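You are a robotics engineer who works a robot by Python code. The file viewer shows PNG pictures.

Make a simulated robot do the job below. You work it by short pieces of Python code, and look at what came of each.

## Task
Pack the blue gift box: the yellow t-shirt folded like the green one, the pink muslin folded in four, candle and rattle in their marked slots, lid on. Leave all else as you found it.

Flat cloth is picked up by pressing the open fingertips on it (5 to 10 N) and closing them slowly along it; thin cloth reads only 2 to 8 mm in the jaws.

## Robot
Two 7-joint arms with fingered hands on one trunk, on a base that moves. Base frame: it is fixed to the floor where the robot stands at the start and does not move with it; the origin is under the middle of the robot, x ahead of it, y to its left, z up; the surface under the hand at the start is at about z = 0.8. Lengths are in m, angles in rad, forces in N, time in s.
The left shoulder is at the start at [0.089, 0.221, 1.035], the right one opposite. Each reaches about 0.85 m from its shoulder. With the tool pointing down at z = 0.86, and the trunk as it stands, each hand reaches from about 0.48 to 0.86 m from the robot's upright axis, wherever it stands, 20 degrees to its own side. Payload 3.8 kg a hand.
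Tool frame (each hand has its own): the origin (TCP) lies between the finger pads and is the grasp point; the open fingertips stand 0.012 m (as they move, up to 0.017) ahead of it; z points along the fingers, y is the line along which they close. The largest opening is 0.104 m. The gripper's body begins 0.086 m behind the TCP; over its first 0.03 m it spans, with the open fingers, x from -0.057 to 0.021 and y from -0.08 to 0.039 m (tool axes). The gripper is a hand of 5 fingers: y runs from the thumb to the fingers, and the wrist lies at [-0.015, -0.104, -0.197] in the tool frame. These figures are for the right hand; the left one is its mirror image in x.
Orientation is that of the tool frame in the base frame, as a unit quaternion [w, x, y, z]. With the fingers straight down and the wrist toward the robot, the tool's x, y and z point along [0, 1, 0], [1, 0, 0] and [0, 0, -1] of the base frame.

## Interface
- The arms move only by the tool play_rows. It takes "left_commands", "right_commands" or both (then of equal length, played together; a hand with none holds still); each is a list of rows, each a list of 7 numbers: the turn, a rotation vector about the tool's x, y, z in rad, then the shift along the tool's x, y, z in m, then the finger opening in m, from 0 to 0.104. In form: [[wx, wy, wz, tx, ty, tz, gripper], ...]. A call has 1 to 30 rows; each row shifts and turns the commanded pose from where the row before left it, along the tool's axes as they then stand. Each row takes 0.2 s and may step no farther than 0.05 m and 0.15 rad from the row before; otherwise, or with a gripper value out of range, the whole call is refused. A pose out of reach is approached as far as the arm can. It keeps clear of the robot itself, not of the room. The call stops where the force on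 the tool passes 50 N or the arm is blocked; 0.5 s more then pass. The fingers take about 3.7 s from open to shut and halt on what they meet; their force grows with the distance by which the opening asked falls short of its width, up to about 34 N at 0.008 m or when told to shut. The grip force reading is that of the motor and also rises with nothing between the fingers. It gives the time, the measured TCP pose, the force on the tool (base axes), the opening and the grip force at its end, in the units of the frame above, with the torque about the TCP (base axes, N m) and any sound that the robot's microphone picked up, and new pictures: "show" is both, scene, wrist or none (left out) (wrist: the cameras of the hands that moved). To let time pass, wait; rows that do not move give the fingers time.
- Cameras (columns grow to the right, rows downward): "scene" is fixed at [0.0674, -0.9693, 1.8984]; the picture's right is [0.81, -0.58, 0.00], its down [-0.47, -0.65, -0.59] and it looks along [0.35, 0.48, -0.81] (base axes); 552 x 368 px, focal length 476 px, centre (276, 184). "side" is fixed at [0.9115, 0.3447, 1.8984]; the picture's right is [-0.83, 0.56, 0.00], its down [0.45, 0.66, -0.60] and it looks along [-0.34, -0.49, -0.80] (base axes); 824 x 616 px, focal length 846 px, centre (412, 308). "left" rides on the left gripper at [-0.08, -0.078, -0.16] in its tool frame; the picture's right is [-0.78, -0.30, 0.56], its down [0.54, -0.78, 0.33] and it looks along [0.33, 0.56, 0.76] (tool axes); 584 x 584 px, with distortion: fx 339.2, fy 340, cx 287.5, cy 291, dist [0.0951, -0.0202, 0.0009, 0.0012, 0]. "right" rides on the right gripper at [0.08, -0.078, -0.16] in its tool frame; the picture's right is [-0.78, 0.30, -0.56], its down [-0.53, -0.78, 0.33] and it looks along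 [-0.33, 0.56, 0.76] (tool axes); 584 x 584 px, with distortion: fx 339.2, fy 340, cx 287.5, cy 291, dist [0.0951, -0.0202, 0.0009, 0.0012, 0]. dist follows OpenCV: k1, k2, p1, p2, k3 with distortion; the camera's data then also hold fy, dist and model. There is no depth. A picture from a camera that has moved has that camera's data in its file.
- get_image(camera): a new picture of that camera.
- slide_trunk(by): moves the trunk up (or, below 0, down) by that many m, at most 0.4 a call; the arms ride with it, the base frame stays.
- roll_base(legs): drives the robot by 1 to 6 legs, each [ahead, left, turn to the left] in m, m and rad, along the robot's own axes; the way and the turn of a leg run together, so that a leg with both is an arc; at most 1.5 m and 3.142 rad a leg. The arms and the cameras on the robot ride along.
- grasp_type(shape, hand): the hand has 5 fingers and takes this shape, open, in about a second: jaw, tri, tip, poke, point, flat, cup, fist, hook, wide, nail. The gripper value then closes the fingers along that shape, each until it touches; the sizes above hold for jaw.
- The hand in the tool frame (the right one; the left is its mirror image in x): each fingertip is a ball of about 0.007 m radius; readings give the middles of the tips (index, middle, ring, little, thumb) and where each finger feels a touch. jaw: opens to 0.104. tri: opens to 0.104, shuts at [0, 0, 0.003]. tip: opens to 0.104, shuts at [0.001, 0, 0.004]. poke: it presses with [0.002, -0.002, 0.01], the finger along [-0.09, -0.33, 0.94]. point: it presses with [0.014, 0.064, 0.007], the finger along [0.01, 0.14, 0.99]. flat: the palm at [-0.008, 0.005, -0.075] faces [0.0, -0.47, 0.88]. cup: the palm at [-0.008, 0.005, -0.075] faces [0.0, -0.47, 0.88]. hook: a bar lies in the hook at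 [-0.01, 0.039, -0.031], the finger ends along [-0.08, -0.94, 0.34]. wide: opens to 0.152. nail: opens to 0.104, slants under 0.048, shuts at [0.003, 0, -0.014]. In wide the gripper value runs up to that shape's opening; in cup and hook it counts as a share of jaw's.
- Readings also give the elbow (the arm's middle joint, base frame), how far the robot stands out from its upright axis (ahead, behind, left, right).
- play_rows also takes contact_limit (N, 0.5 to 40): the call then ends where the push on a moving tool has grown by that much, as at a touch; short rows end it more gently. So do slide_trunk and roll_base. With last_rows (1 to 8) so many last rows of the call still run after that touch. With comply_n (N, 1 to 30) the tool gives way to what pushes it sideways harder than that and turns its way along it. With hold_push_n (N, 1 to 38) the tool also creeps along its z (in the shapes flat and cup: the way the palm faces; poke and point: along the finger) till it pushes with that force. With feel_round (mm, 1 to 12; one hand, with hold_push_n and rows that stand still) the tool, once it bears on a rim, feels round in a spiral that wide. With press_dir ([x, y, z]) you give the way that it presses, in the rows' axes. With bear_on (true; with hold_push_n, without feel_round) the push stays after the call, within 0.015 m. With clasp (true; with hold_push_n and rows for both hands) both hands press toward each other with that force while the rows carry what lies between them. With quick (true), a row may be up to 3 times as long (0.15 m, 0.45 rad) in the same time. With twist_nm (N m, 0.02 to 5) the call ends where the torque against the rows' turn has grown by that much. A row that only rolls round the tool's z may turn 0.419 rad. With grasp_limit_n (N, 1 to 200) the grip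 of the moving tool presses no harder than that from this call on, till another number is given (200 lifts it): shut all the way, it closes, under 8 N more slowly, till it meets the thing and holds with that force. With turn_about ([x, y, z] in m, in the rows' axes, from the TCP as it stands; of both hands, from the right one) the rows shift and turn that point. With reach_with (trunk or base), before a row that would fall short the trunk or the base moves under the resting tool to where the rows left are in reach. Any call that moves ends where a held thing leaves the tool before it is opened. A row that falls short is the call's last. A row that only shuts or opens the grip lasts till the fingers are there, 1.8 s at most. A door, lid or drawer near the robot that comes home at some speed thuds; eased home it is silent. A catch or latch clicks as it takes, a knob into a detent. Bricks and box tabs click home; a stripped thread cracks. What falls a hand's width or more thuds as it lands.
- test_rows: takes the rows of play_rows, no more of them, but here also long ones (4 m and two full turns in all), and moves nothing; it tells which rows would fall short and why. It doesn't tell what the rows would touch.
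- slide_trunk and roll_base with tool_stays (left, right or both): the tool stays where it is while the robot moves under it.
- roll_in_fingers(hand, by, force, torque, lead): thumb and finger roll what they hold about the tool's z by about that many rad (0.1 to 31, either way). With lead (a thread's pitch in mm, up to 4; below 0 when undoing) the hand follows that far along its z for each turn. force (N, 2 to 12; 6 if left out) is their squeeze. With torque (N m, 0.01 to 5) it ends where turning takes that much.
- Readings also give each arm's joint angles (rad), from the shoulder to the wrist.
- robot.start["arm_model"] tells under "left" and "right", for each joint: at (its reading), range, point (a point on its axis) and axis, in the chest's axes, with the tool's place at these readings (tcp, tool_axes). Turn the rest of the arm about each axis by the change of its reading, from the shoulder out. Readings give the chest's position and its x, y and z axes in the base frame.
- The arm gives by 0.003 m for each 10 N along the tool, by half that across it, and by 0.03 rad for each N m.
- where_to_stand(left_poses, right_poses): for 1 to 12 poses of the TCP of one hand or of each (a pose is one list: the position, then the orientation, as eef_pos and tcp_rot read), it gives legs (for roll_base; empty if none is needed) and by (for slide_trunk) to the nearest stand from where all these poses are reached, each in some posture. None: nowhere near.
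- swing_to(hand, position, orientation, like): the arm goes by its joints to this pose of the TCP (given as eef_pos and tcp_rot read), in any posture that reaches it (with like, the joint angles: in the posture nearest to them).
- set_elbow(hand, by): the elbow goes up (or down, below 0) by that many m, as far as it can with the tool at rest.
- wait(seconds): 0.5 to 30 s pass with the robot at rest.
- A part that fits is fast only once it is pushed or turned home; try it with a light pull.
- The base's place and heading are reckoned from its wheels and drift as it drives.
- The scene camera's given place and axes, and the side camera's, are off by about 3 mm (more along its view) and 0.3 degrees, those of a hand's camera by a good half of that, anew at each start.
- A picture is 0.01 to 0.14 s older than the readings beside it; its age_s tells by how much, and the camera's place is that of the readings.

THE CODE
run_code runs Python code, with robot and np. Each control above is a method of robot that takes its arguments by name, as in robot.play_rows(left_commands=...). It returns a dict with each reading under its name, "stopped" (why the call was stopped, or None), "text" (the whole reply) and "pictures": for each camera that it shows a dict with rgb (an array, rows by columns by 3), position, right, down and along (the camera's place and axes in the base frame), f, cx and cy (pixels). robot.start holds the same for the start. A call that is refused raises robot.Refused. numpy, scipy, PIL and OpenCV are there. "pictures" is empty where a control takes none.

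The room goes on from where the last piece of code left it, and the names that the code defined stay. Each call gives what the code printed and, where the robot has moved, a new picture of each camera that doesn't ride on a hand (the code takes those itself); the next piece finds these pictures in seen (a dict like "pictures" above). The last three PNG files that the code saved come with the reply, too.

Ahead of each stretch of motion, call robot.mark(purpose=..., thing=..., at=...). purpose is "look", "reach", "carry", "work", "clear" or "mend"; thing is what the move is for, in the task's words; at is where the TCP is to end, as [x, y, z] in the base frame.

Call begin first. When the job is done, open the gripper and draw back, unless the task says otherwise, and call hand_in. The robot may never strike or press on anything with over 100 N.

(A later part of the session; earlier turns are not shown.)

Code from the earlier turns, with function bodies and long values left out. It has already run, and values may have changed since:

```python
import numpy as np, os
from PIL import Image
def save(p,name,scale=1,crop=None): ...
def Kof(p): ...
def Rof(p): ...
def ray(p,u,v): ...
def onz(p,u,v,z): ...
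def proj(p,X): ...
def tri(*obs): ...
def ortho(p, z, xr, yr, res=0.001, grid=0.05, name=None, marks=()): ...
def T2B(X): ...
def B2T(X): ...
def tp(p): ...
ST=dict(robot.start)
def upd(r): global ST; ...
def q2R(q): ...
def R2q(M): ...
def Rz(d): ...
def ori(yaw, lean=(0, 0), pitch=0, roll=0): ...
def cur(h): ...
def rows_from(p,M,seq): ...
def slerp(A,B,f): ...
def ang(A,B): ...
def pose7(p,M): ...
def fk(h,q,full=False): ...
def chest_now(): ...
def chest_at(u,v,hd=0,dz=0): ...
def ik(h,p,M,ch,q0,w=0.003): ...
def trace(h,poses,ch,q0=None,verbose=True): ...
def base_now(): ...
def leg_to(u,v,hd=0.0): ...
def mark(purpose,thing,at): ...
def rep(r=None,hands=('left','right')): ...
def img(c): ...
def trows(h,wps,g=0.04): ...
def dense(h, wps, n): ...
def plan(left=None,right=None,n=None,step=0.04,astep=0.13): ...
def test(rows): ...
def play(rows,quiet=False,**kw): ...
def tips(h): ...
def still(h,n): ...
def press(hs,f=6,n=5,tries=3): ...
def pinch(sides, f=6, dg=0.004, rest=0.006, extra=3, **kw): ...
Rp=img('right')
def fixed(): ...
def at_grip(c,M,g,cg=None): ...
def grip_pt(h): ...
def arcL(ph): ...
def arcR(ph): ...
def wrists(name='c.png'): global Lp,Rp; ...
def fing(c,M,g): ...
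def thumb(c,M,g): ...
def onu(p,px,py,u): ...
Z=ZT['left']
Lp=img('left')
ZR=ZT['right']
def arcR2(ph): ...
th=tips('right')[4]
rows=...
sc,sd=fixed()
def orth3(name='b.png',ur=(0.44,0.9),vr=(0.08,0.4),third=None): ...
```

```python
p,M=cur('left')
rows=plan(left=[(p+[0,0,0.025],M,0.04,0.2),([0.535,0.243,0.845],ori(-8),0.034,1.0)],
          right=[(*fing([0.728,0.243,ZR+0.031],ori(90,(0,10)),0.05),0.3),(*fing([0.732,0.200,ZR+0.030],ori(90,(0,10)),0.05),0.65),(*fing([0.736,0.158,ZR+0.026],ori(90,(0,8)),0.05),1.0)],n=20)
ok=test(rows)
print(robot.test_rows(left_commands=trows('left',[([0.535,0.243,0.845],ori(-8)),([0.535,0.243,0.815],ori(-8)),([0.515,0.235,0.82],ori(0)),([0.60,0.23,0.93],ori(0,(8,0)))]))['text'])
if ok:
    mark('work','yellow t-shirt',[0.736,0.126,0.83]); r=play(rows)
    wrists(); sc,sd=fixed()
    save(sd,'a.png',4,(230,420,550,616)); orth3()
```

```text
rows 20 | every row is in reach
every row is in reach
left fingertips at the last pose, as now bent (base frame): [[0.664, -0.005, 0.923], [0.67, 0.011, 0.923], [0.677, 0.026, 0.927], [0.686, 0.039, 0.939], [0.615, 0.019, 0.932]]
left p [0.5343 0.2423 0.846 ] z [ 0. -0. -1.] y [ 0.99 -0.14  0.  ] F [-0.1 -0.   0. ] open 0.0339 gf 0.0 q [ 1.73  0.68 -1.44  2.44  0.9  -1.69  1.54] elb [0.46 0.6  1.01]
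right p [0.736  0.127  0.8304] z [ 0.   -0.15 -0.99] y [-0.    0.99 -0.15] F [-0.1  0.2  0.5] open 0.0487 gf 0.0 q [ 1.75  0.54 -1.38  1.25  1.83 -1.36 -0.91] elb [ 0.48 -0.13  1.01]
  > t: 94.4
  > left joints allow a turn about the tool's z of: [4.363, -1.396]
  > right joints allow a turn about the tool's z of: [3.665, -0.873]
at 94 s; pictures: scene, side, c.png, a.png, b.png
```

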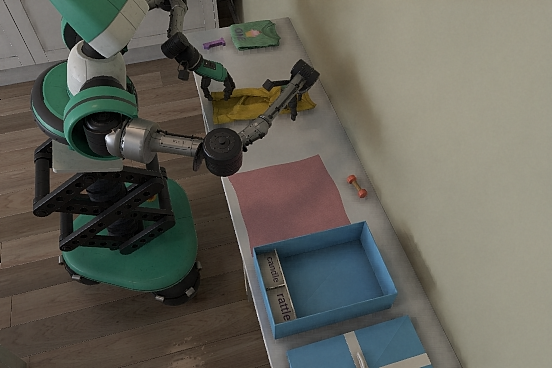

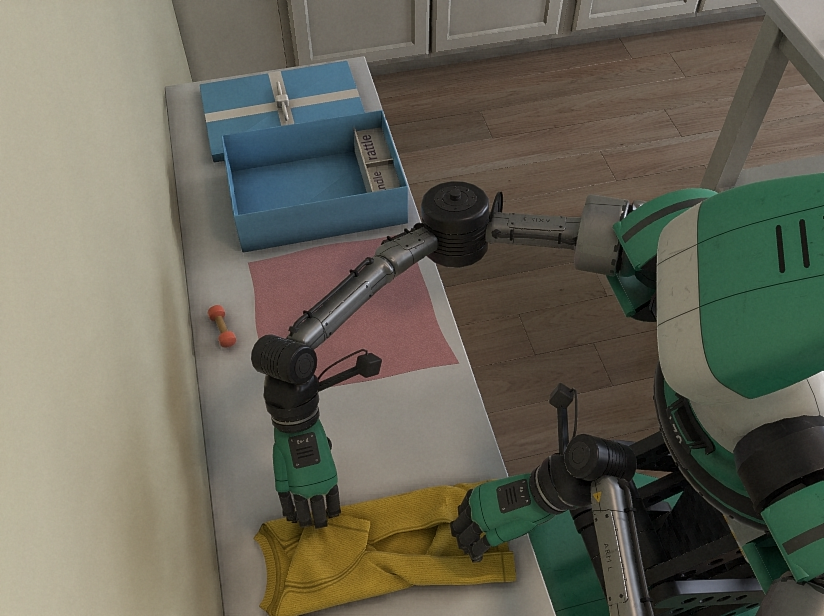

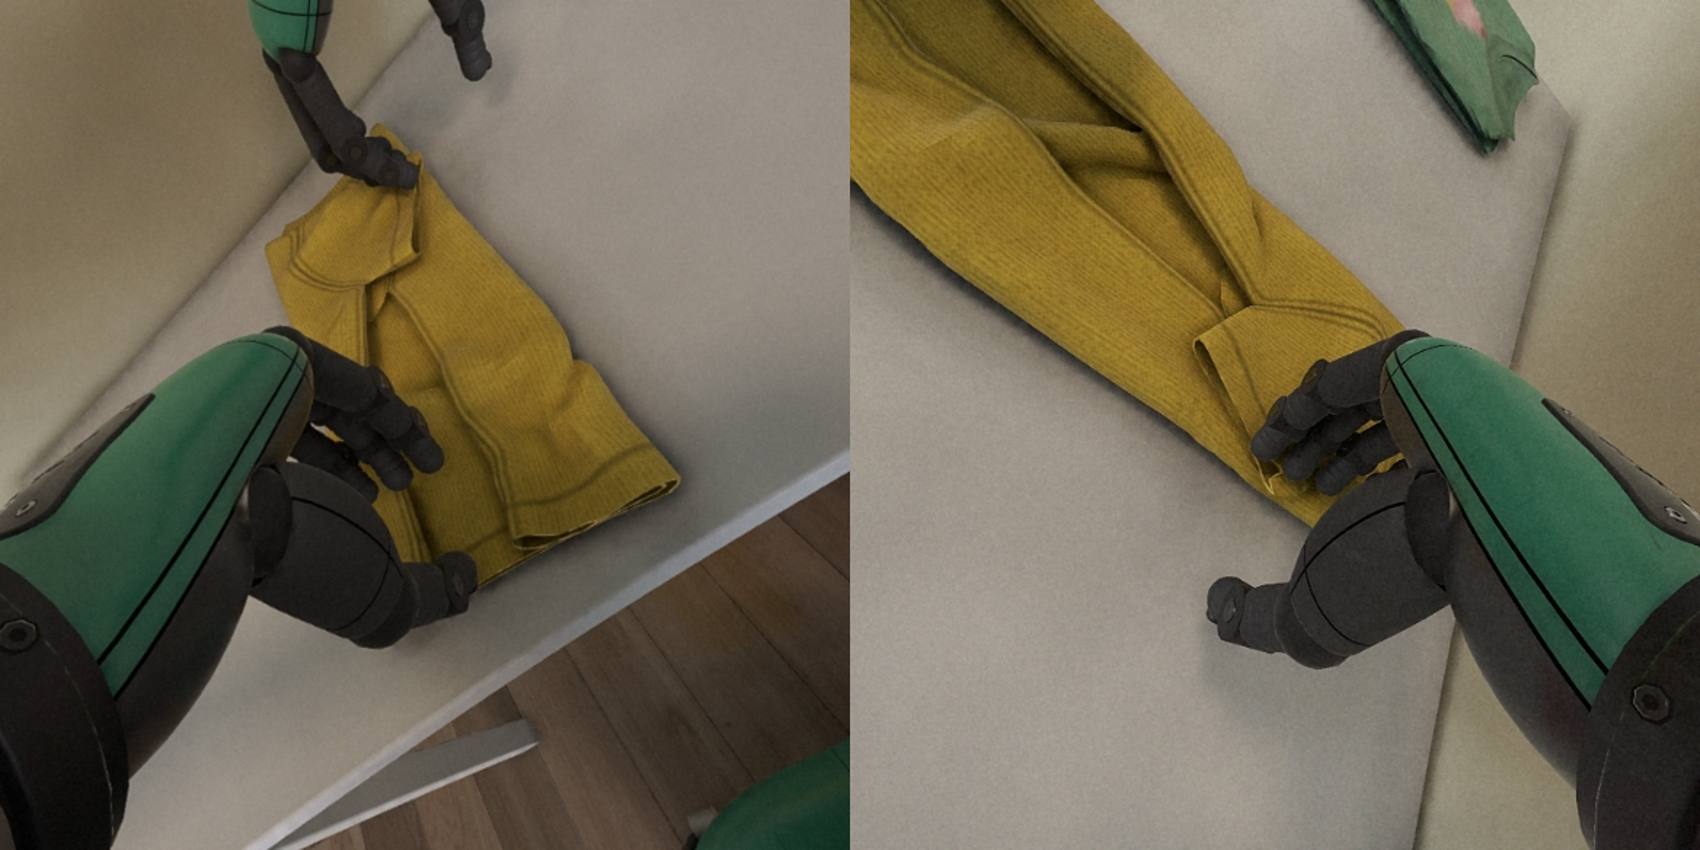

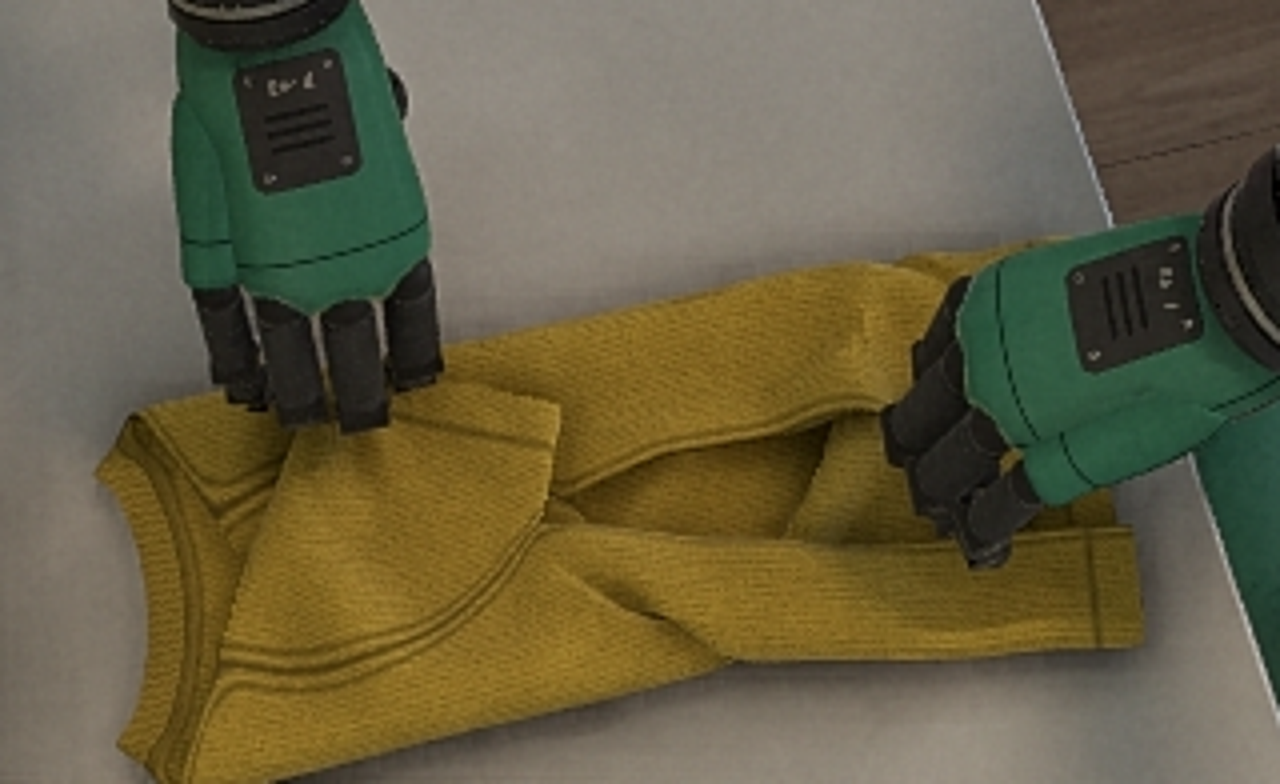

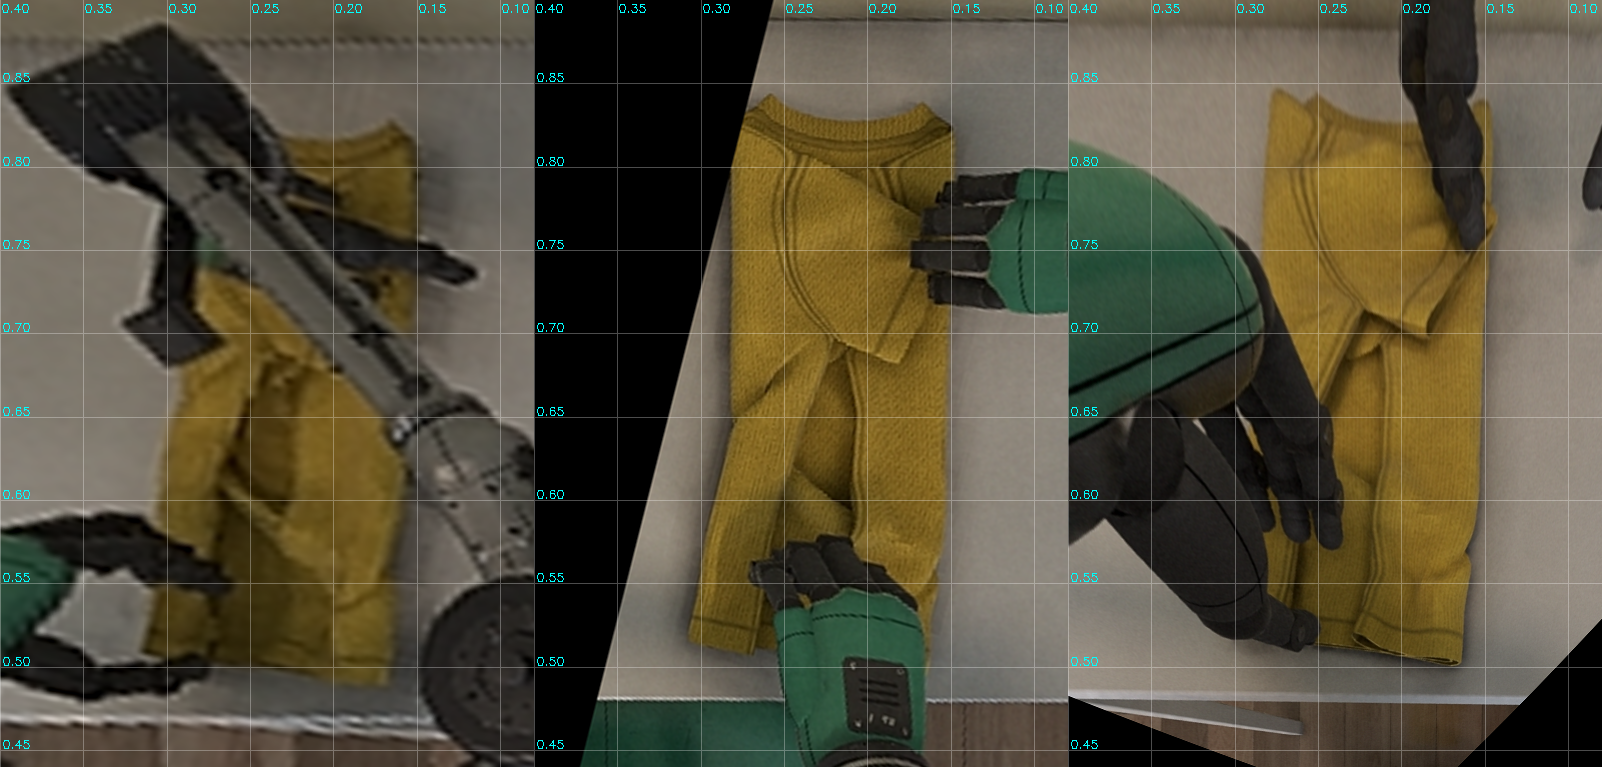

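```python
mark('work','yellow t-shirt',[0.538,0.242,0.816])
p,M=cur('right')
rows=plan(left=[([0.539,0.242,0.823],ori(-8),0.034,1.0)],
          right=[(p+[0.005,0.0,0.022],M,0.05,0.25),([0.765,0.205,0.852],ori(85),0.056,0.7),([0.768,0.218,0.826],ori(85),0.056,1.0)],n=11)
if test(rows):
    r=play(rows,quiet=True)
    press(['left','right'],f=5,n=6)
    if ST['left_ft_force'][2]>3.2:
        r=pinch({'left':0},f=6,grasp_limit_n=18)
        rep(); print(ST['left_fingertips'])
    wrists(); sc,sd=fixed()
    save(sd,'a.png',4,(230,420,550,616)); orth3()
```

```text
rows 11 | every row is in reach
left p [0.5392 0.2418 0.8155] z [ 0. -0. -1.] y [ 0.99 -0.14  0.  ] F [-0.6 -0.   4.3] open 0.0345 gf 0.1 q [ 1.67  0.69 -1.5   2.42  0.79 -1.65  1.54] elb [0.46 0.6  0.99]
right p [0.7673 0.2178 0.8131] z [-0. -0. -1.] y [ 0.08  1.   -0.  ] F [ 0.7 -0.3  4.3] open 0.0554 gf 0.1 q [ 1.69  0.31 -1.34  1.02  1.83 -1.21 -0.89] elb [ 0.5  -0.07  0.99]
left p [0.5388 0.242  0.8151] z [ 0. -0. -1.] y [ 0.99 -0.14  0.  ] F [ 0.5 -0.   6.4] open 0.0049 gf 17.7 q [ 1.67  0.69 -1.5   2.42  0.79 -1.65  1.54] elb [0.46 0.6  0.99]
  > t: 105.4
  > left_mean force: [0.14, 0.02, 6.39]
  > right_mean force: [0.31, -0.45, 4.15]
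  > left joints allow a turn about the tool's z of: [4.363, -1.396]
left p [0.5388 0.242  0.8151] z [ 0. -0. -1.] y [ 0.99 -0.14  0.  ] F [ 0.5 -0.   6.4] open 0.0049 gf 17.7 q [ 1.67  0.69 -1.5   2.42  0.79 -1.65  1.54] elb [0.46 0.6  0.99]
right p [0.7671 0.2179 0.8132] z [-0. -0. -1.] y [ 0.08  1.   -0.  ] F [ 0.4 -0.3  4.2] open 0.0554 gf 0.0 q [ 1.69  0.31 -1.34  1.02  1.83 -1.21 -0.89] elb [ 0.5  -0.07  0.99]
[[-0.0058, 0.01, 0.0041], [0.0109, 0.0063, 0.0027], [0.0284, 0.0049, 0.0007], [0.043, 0.0067, -0.0117], [-0.0007, -0.0038, 0.0015]]
at 105 s; pictures: scene, side, c.png, a.png, b.png
```

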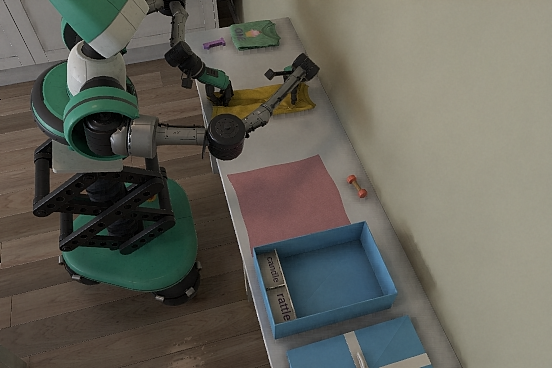

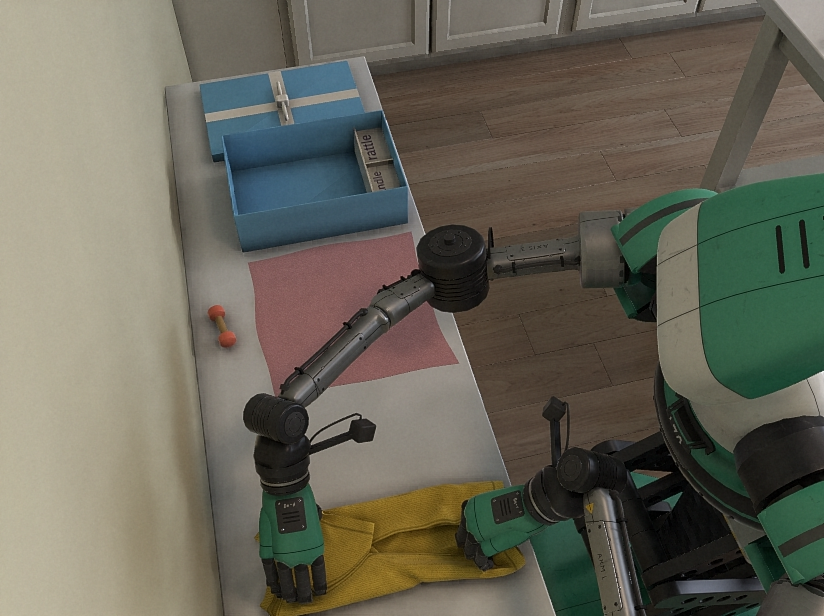

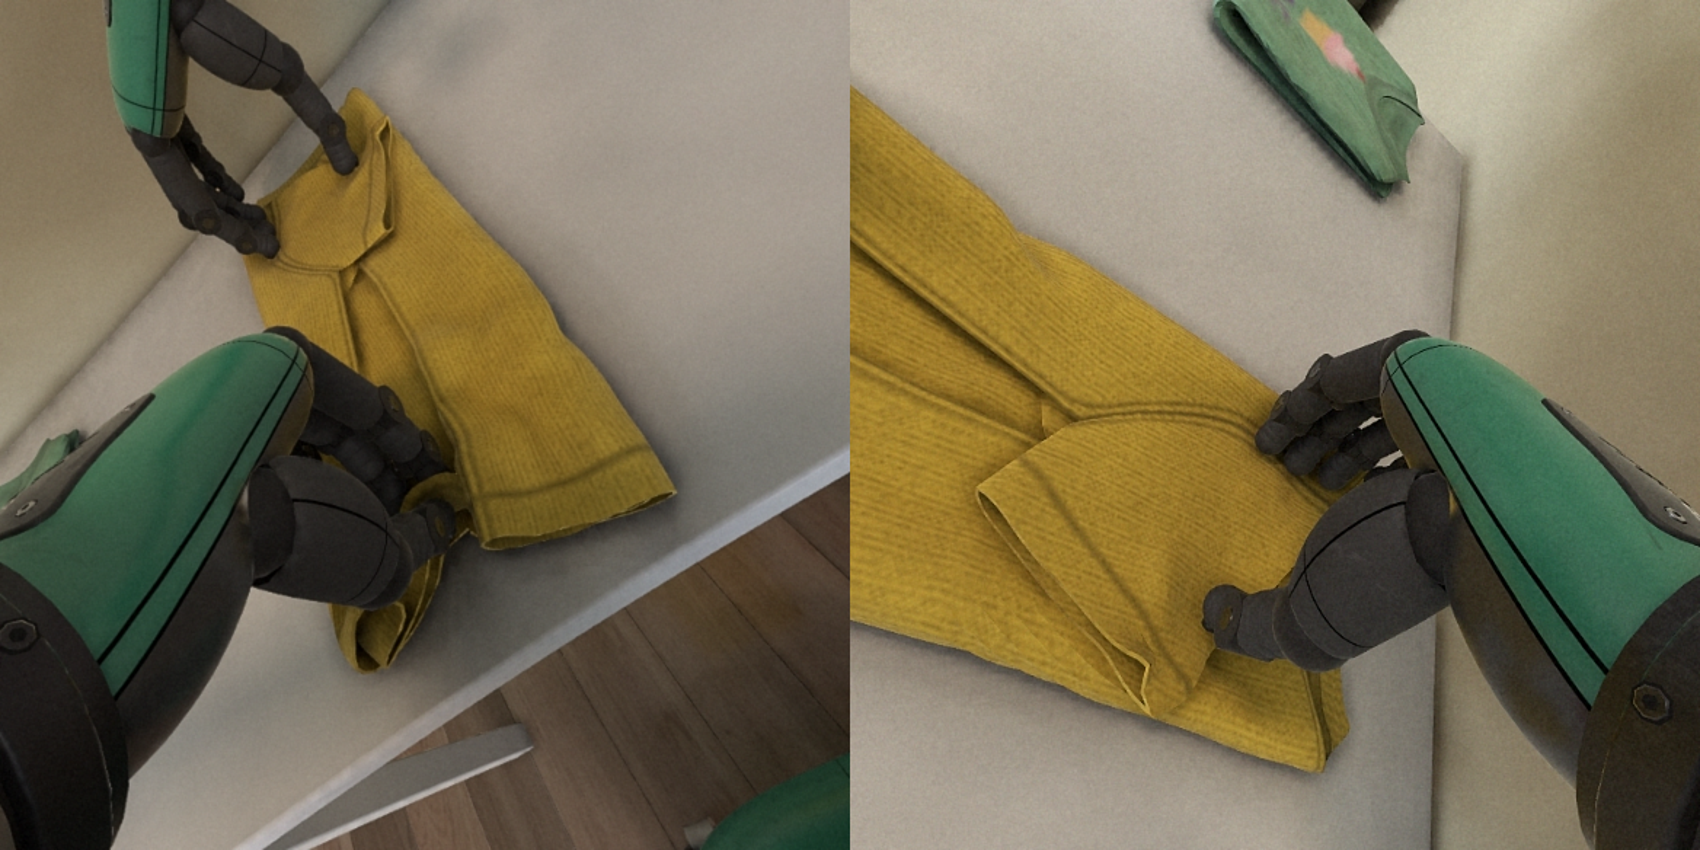

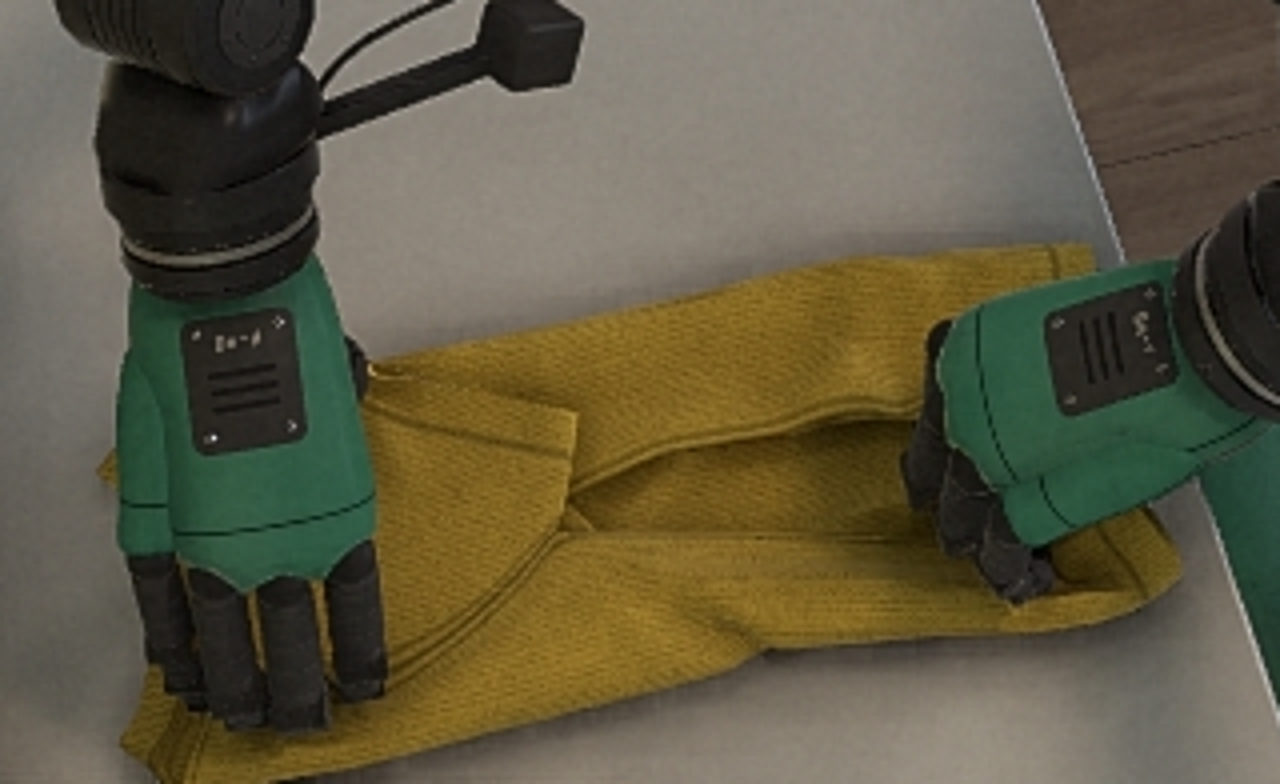

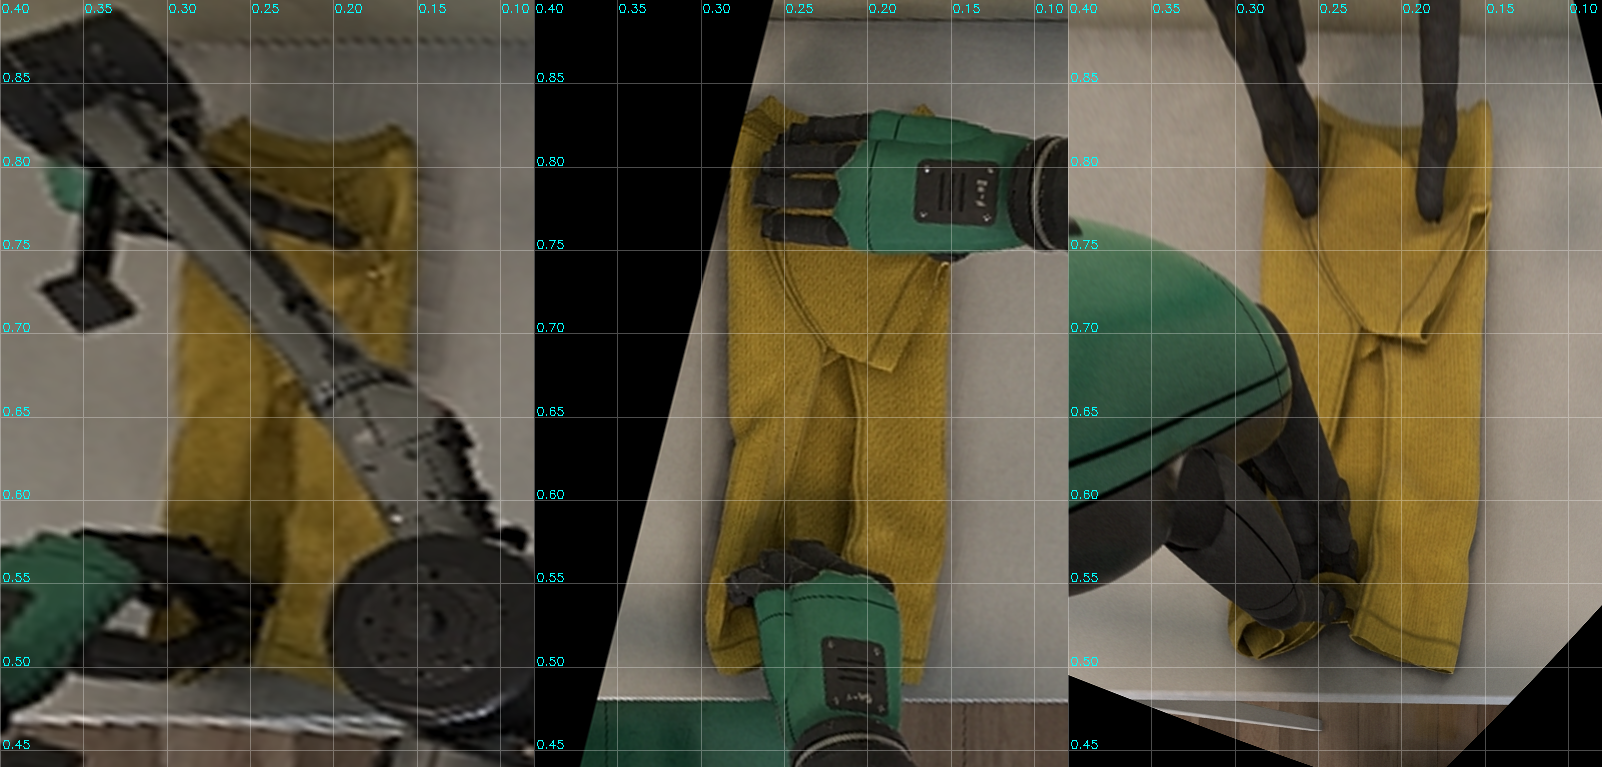

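```python
print(grip_pt('left'))
def arcH(ph):
    f=ph/180; s_,c_=np.sin(np.radians(ph)),np.cos(np.radians(ph))
    return at_grip([0.662-0.119*c_,0.241-0.014*min(1,2*f),Z+0.009+0.026*f+0.086*s_],ori(-8+8*min(1,2*f),(22*f,0)),0.0)
rows=plan(left=[arcH(a) for a in range(15,91,15)],n=12)
print(robot.test_rows(left_commands=trows('left',[arcH(a)[:2] for a in(30,60,90,120,150,180)],0.0))['text'])
if test(rows):
    mark('work','yellow t-shirt',arcH(180)[0]); r=play(rows)
    wrists(); sc,sd=fixed()
    save(sd,'a.png',4,(230,400,550,616)); save(sc,'b.png',8,(190,45,330,140))
```

```text
[0.5438 0.2413 0.8121]
every row is in reach
left fingertips at the last pose, as now bent (base frame): [[0.814, -0.062, 0.83], [0.817, -0.045, 0.833], [0.822, -0.029, 0.835], [0.833, -0.017, 0.847], [0.804, -0.053, 0.838]]
rows 12 | every row is in reach
left p [0.6575 0.2267 0.9115] z [-0.2   0.   -0.98] y [ 0.98  0.   -0.2 ] F [-0.4 -0.3 -0.5] open 0.0029 gf 18.6 q [ 1.83  0.46 -1.28  1.8   1.17 -1.73  1.25] elb [0.5  0.54 1.03]
  > t: 108.3
  > left joints allow a turn about the tool's z of: [2.618, -1.92]
at 109 s; pictures: scene, side, c.png, a.png, b.png
```

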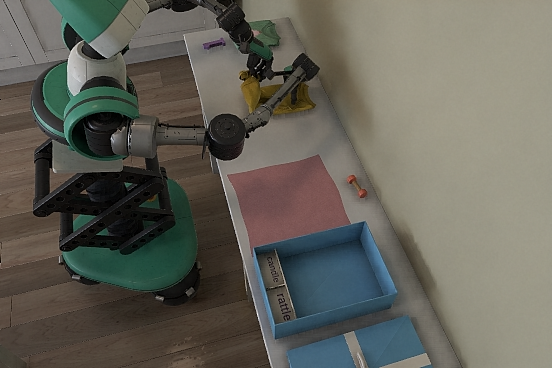

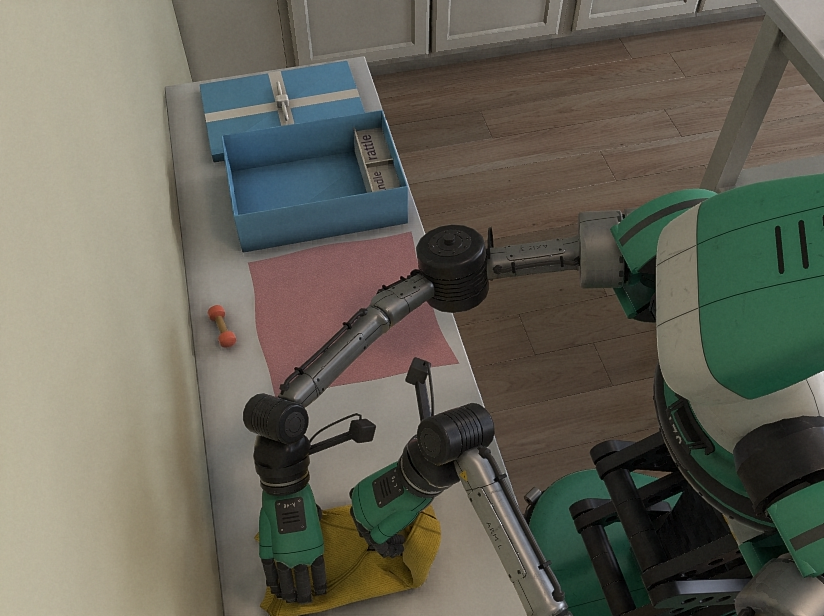

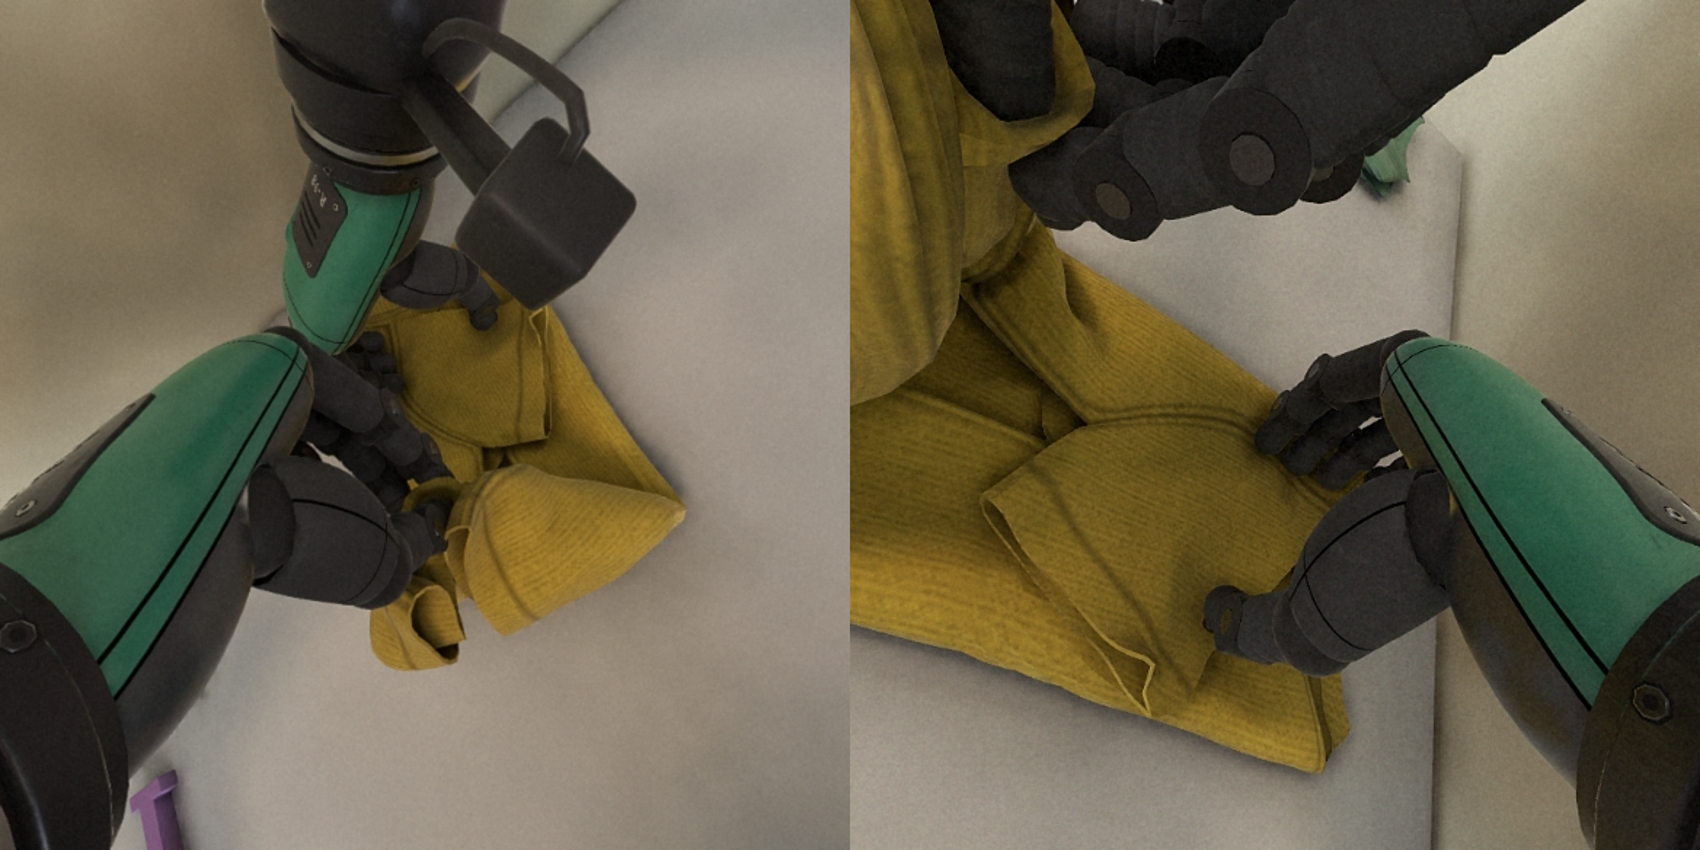

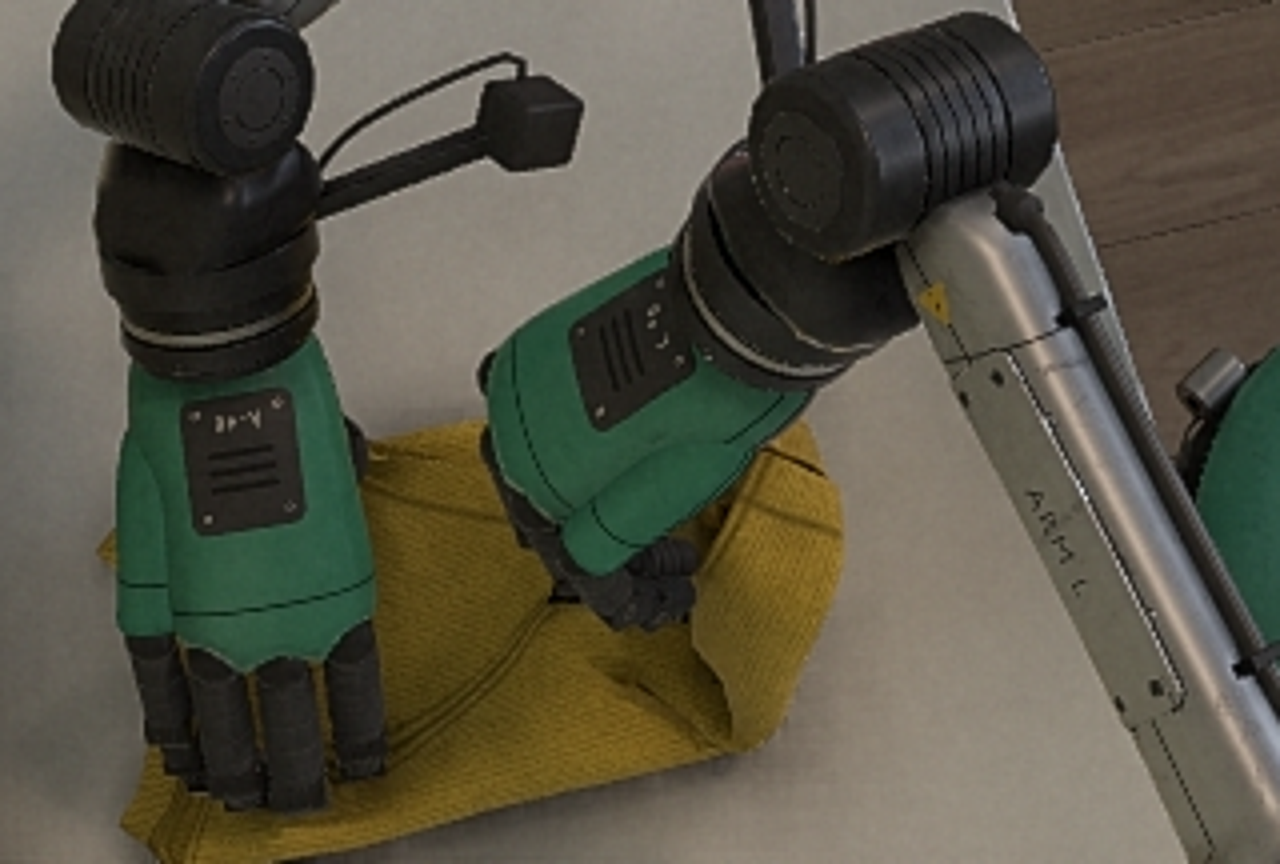

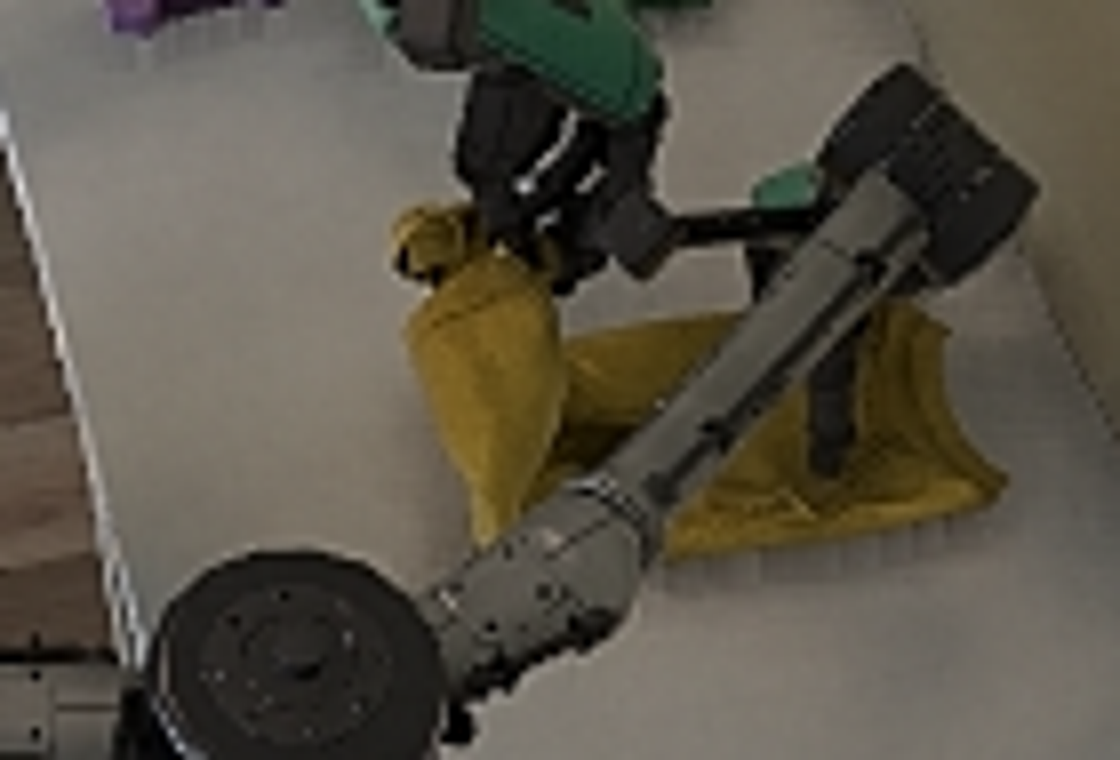

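```python
p,M=cur('right')
rows=plan(left=[(*at_grip([0.675,0.227,Z+0.122],ori(0,(12,0)),0.0),0.22),(*at_grip([0.690,0.227,Z+0.120],ori(0,(14,0)),0.0),0.5),(*at_grip([0.740,0.227,Z+0.092],ori(0,(20,0)),0.0),0.75),(*at_grip([0.778,0.227,Z+0.042],ori(0,(24,0)),0.0),1.0)],
          right=[(p,M,0.056,0.16),(p+[0,-0.005,0.03],M,0.056,0.28),([0.755,0.07,0.875],ori(80),0.056,0.55),([0.72,0.03,0.89],ori(70),0.056,1.0)],n=24)
print(np.abs(np.array(rows['right_commands'])).max(0))
if test(rows):
    r=play(rows)
    wrists(); sc,sd=fixed()
    save(sd,'a.png',4,(230,400,550,616)); save(sc,'b.png',8,(190,45,330,140))
```

```text
[0.0002 0.0006 0.0162 0.0037 0.0301 0.0137 0.056 ]
rows 24 | every row is in reach
left p [0.7752 0.2276 0.8482] z [-0.41 -0.   -0.91] y [ 0.91 -0.   -0.41] F [-0.6  0.1 -0.4] open 0.0029 gf 18.2 q [ 1.8   0.17 -1.32  0.98  1.23 -1.57  0.79] elb [0.51 0.46 1.02]
right p [0.7198 0.0299 0.8875] z [ 0.    0.01 -1.  ] y [0.35 0.94 0.01] F [ 0.2 -0.2  0.3] open 0.0563 gf 0.0 q [ 1.71  0.92 -1.22  1.53  1.86 -1.27 -0.66] elb [ 0.41 -0.22  1.01]
  > t: 114.2
  > left joints allow a turn about the tool's z of: [1.047, -0.698]
  > right joints allow a turn about the tool's z of: [3.84, -1.396]
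at 114 s; pictures: scene, side, c.png, a.png, b.png
```

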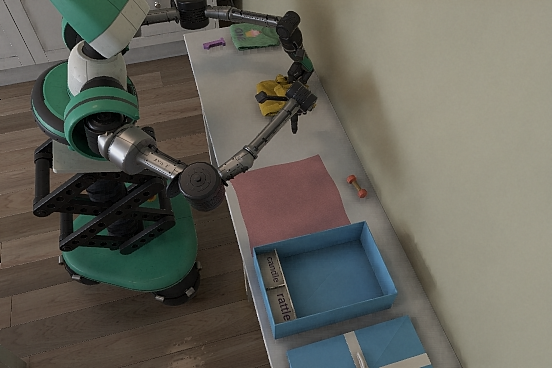

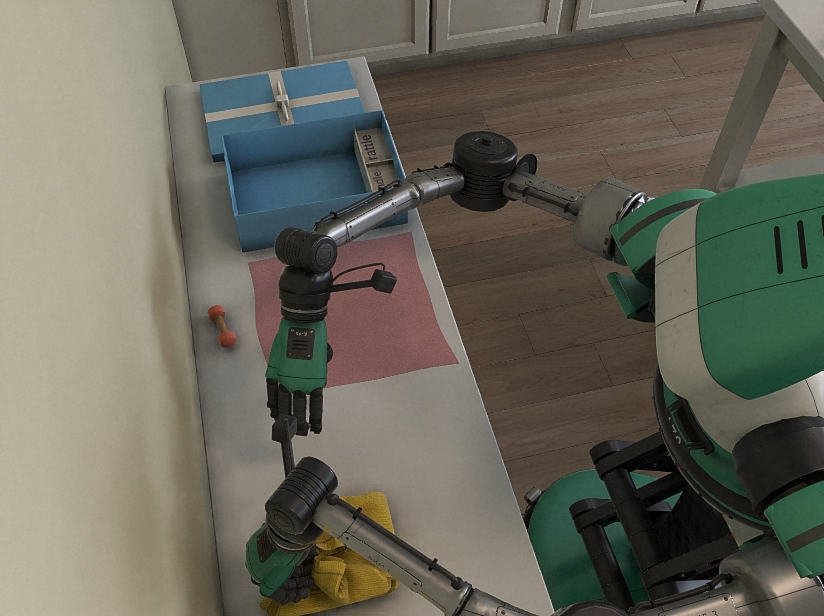

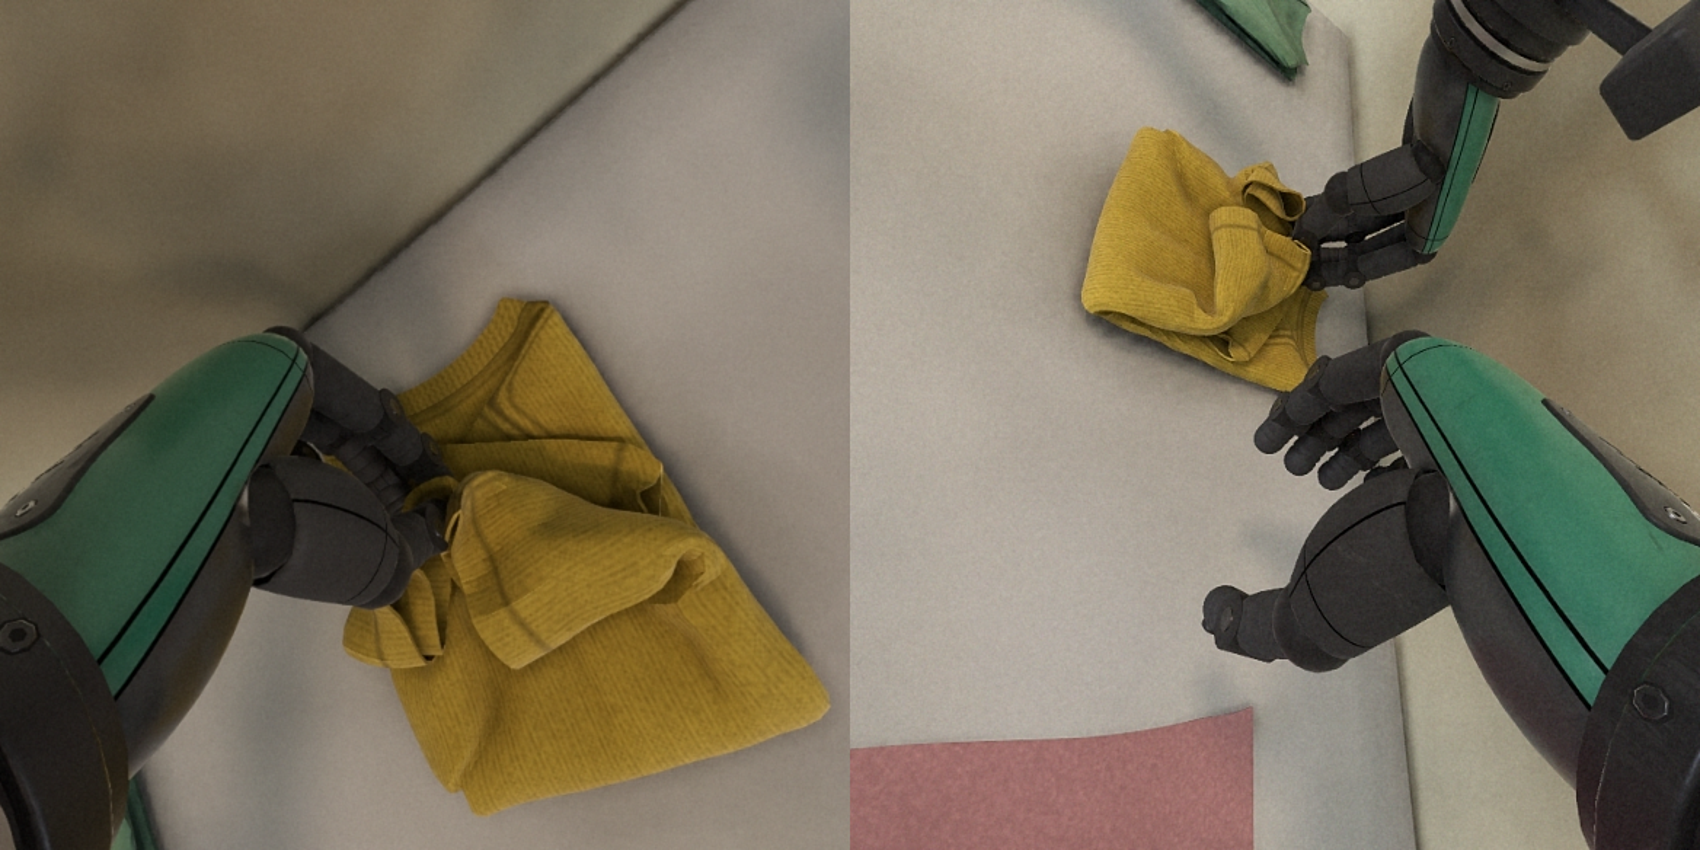

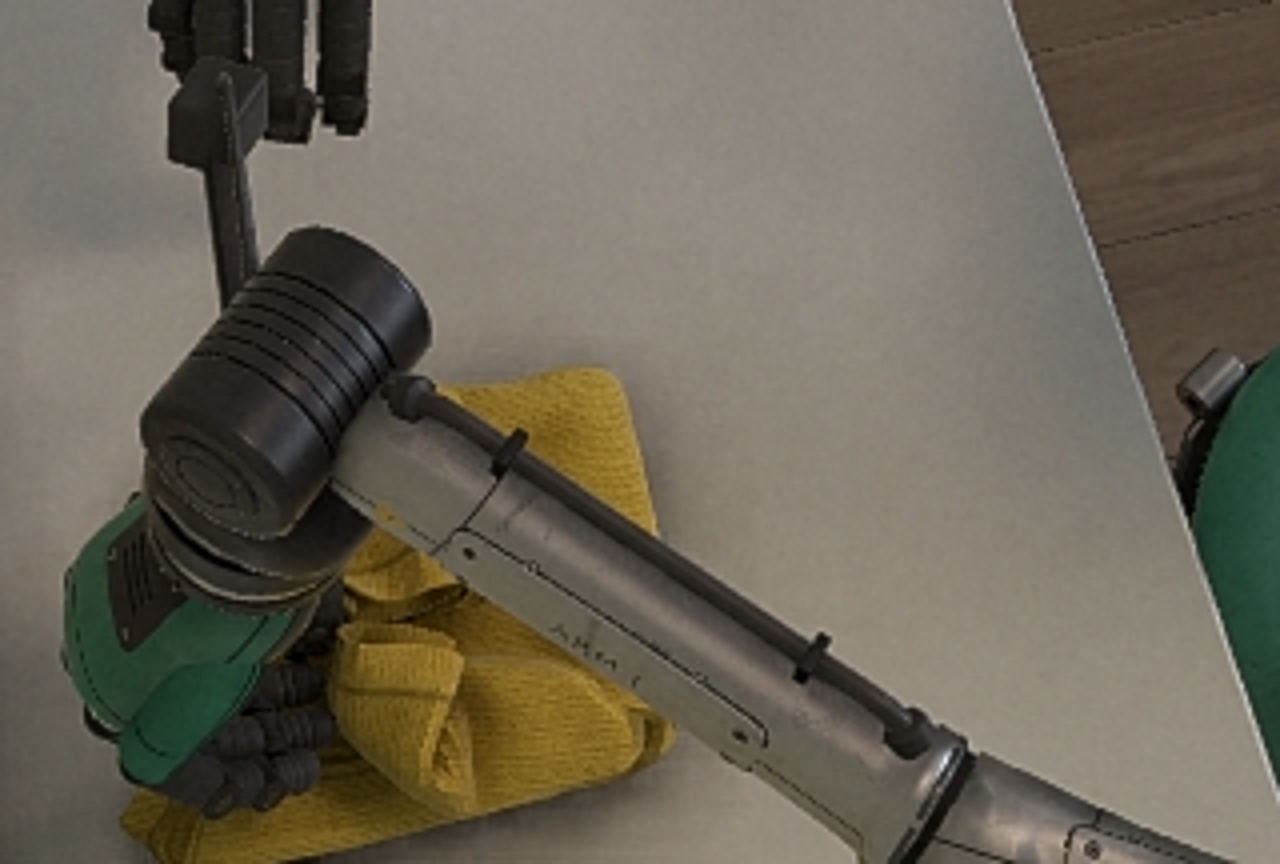

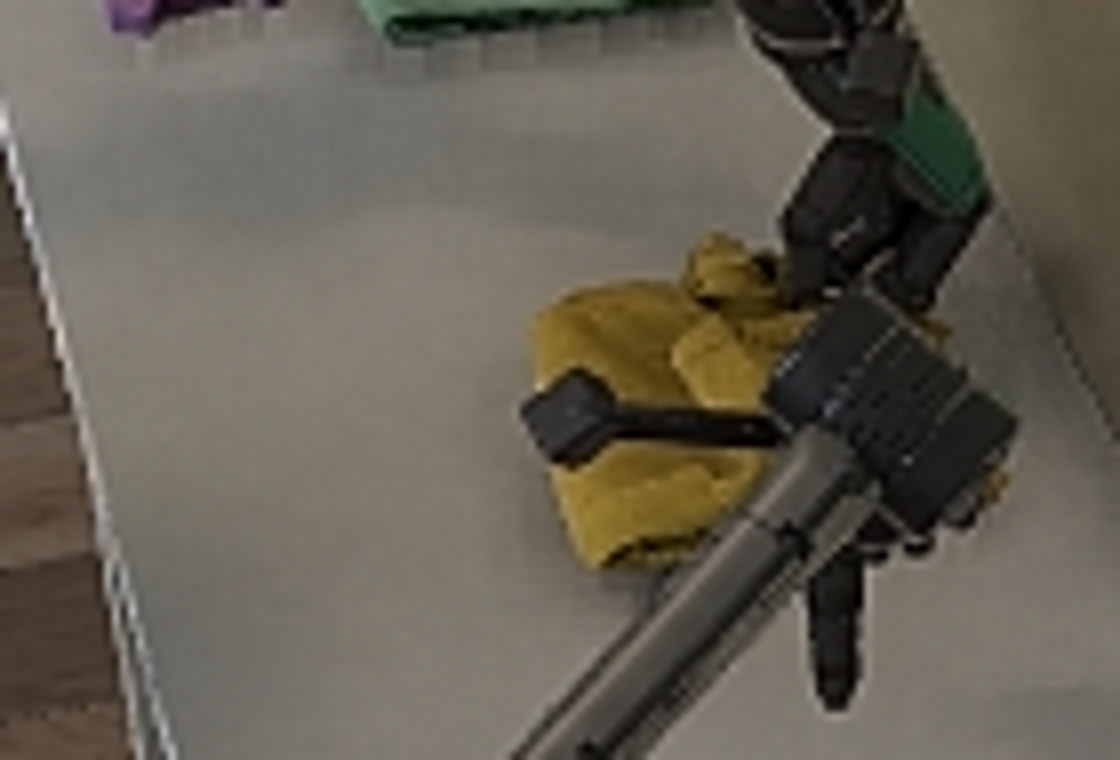

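```python
th=tips('left')[4]; print(th)
mark('clear','yellow t-shirt',[0.79,0.24,0.90])
rows=plan(left=[(*thumb(th+[0.004,0,0.002],ori(0,(8,0)),0.026),0.45),(*thumb(th+[0.014,0,0.012],ori(0,(0,0)),0.03),0.65),(*thumb(th+[0.0,0.02,0.06],ori(-15,(0,0)),0.03),1.0)],n=14)
if test(rows):
    r=play(rows)
    wrists(); sc,sd=fixed()
    save(sd,'a.png',5,(230,440,450,616)); save(Rp,'b.png',5,(130,50,350,290))
```

```text
[0.7723 0.2269 0.8482]
rows 14 | every row is in reach
left p [0.7946 0.2399 0.9123] z [-0.    0.01 -1.  ] y [ 0.97 -0.26 -0.  ] F [ 0.1 -0.2 -0.1] open 0.029 gf 0.0 q [ 1.84  0.43 -1.34  1.42  1.1  -1.32  0.74] elb [0.5  0.53 1.04]
  > t: 117.8
  > left joints allow a turn about the tool's z of: [1.396, -1.571]
at 118 s; pictures: scene, side, c.png, a.png, b.png
```

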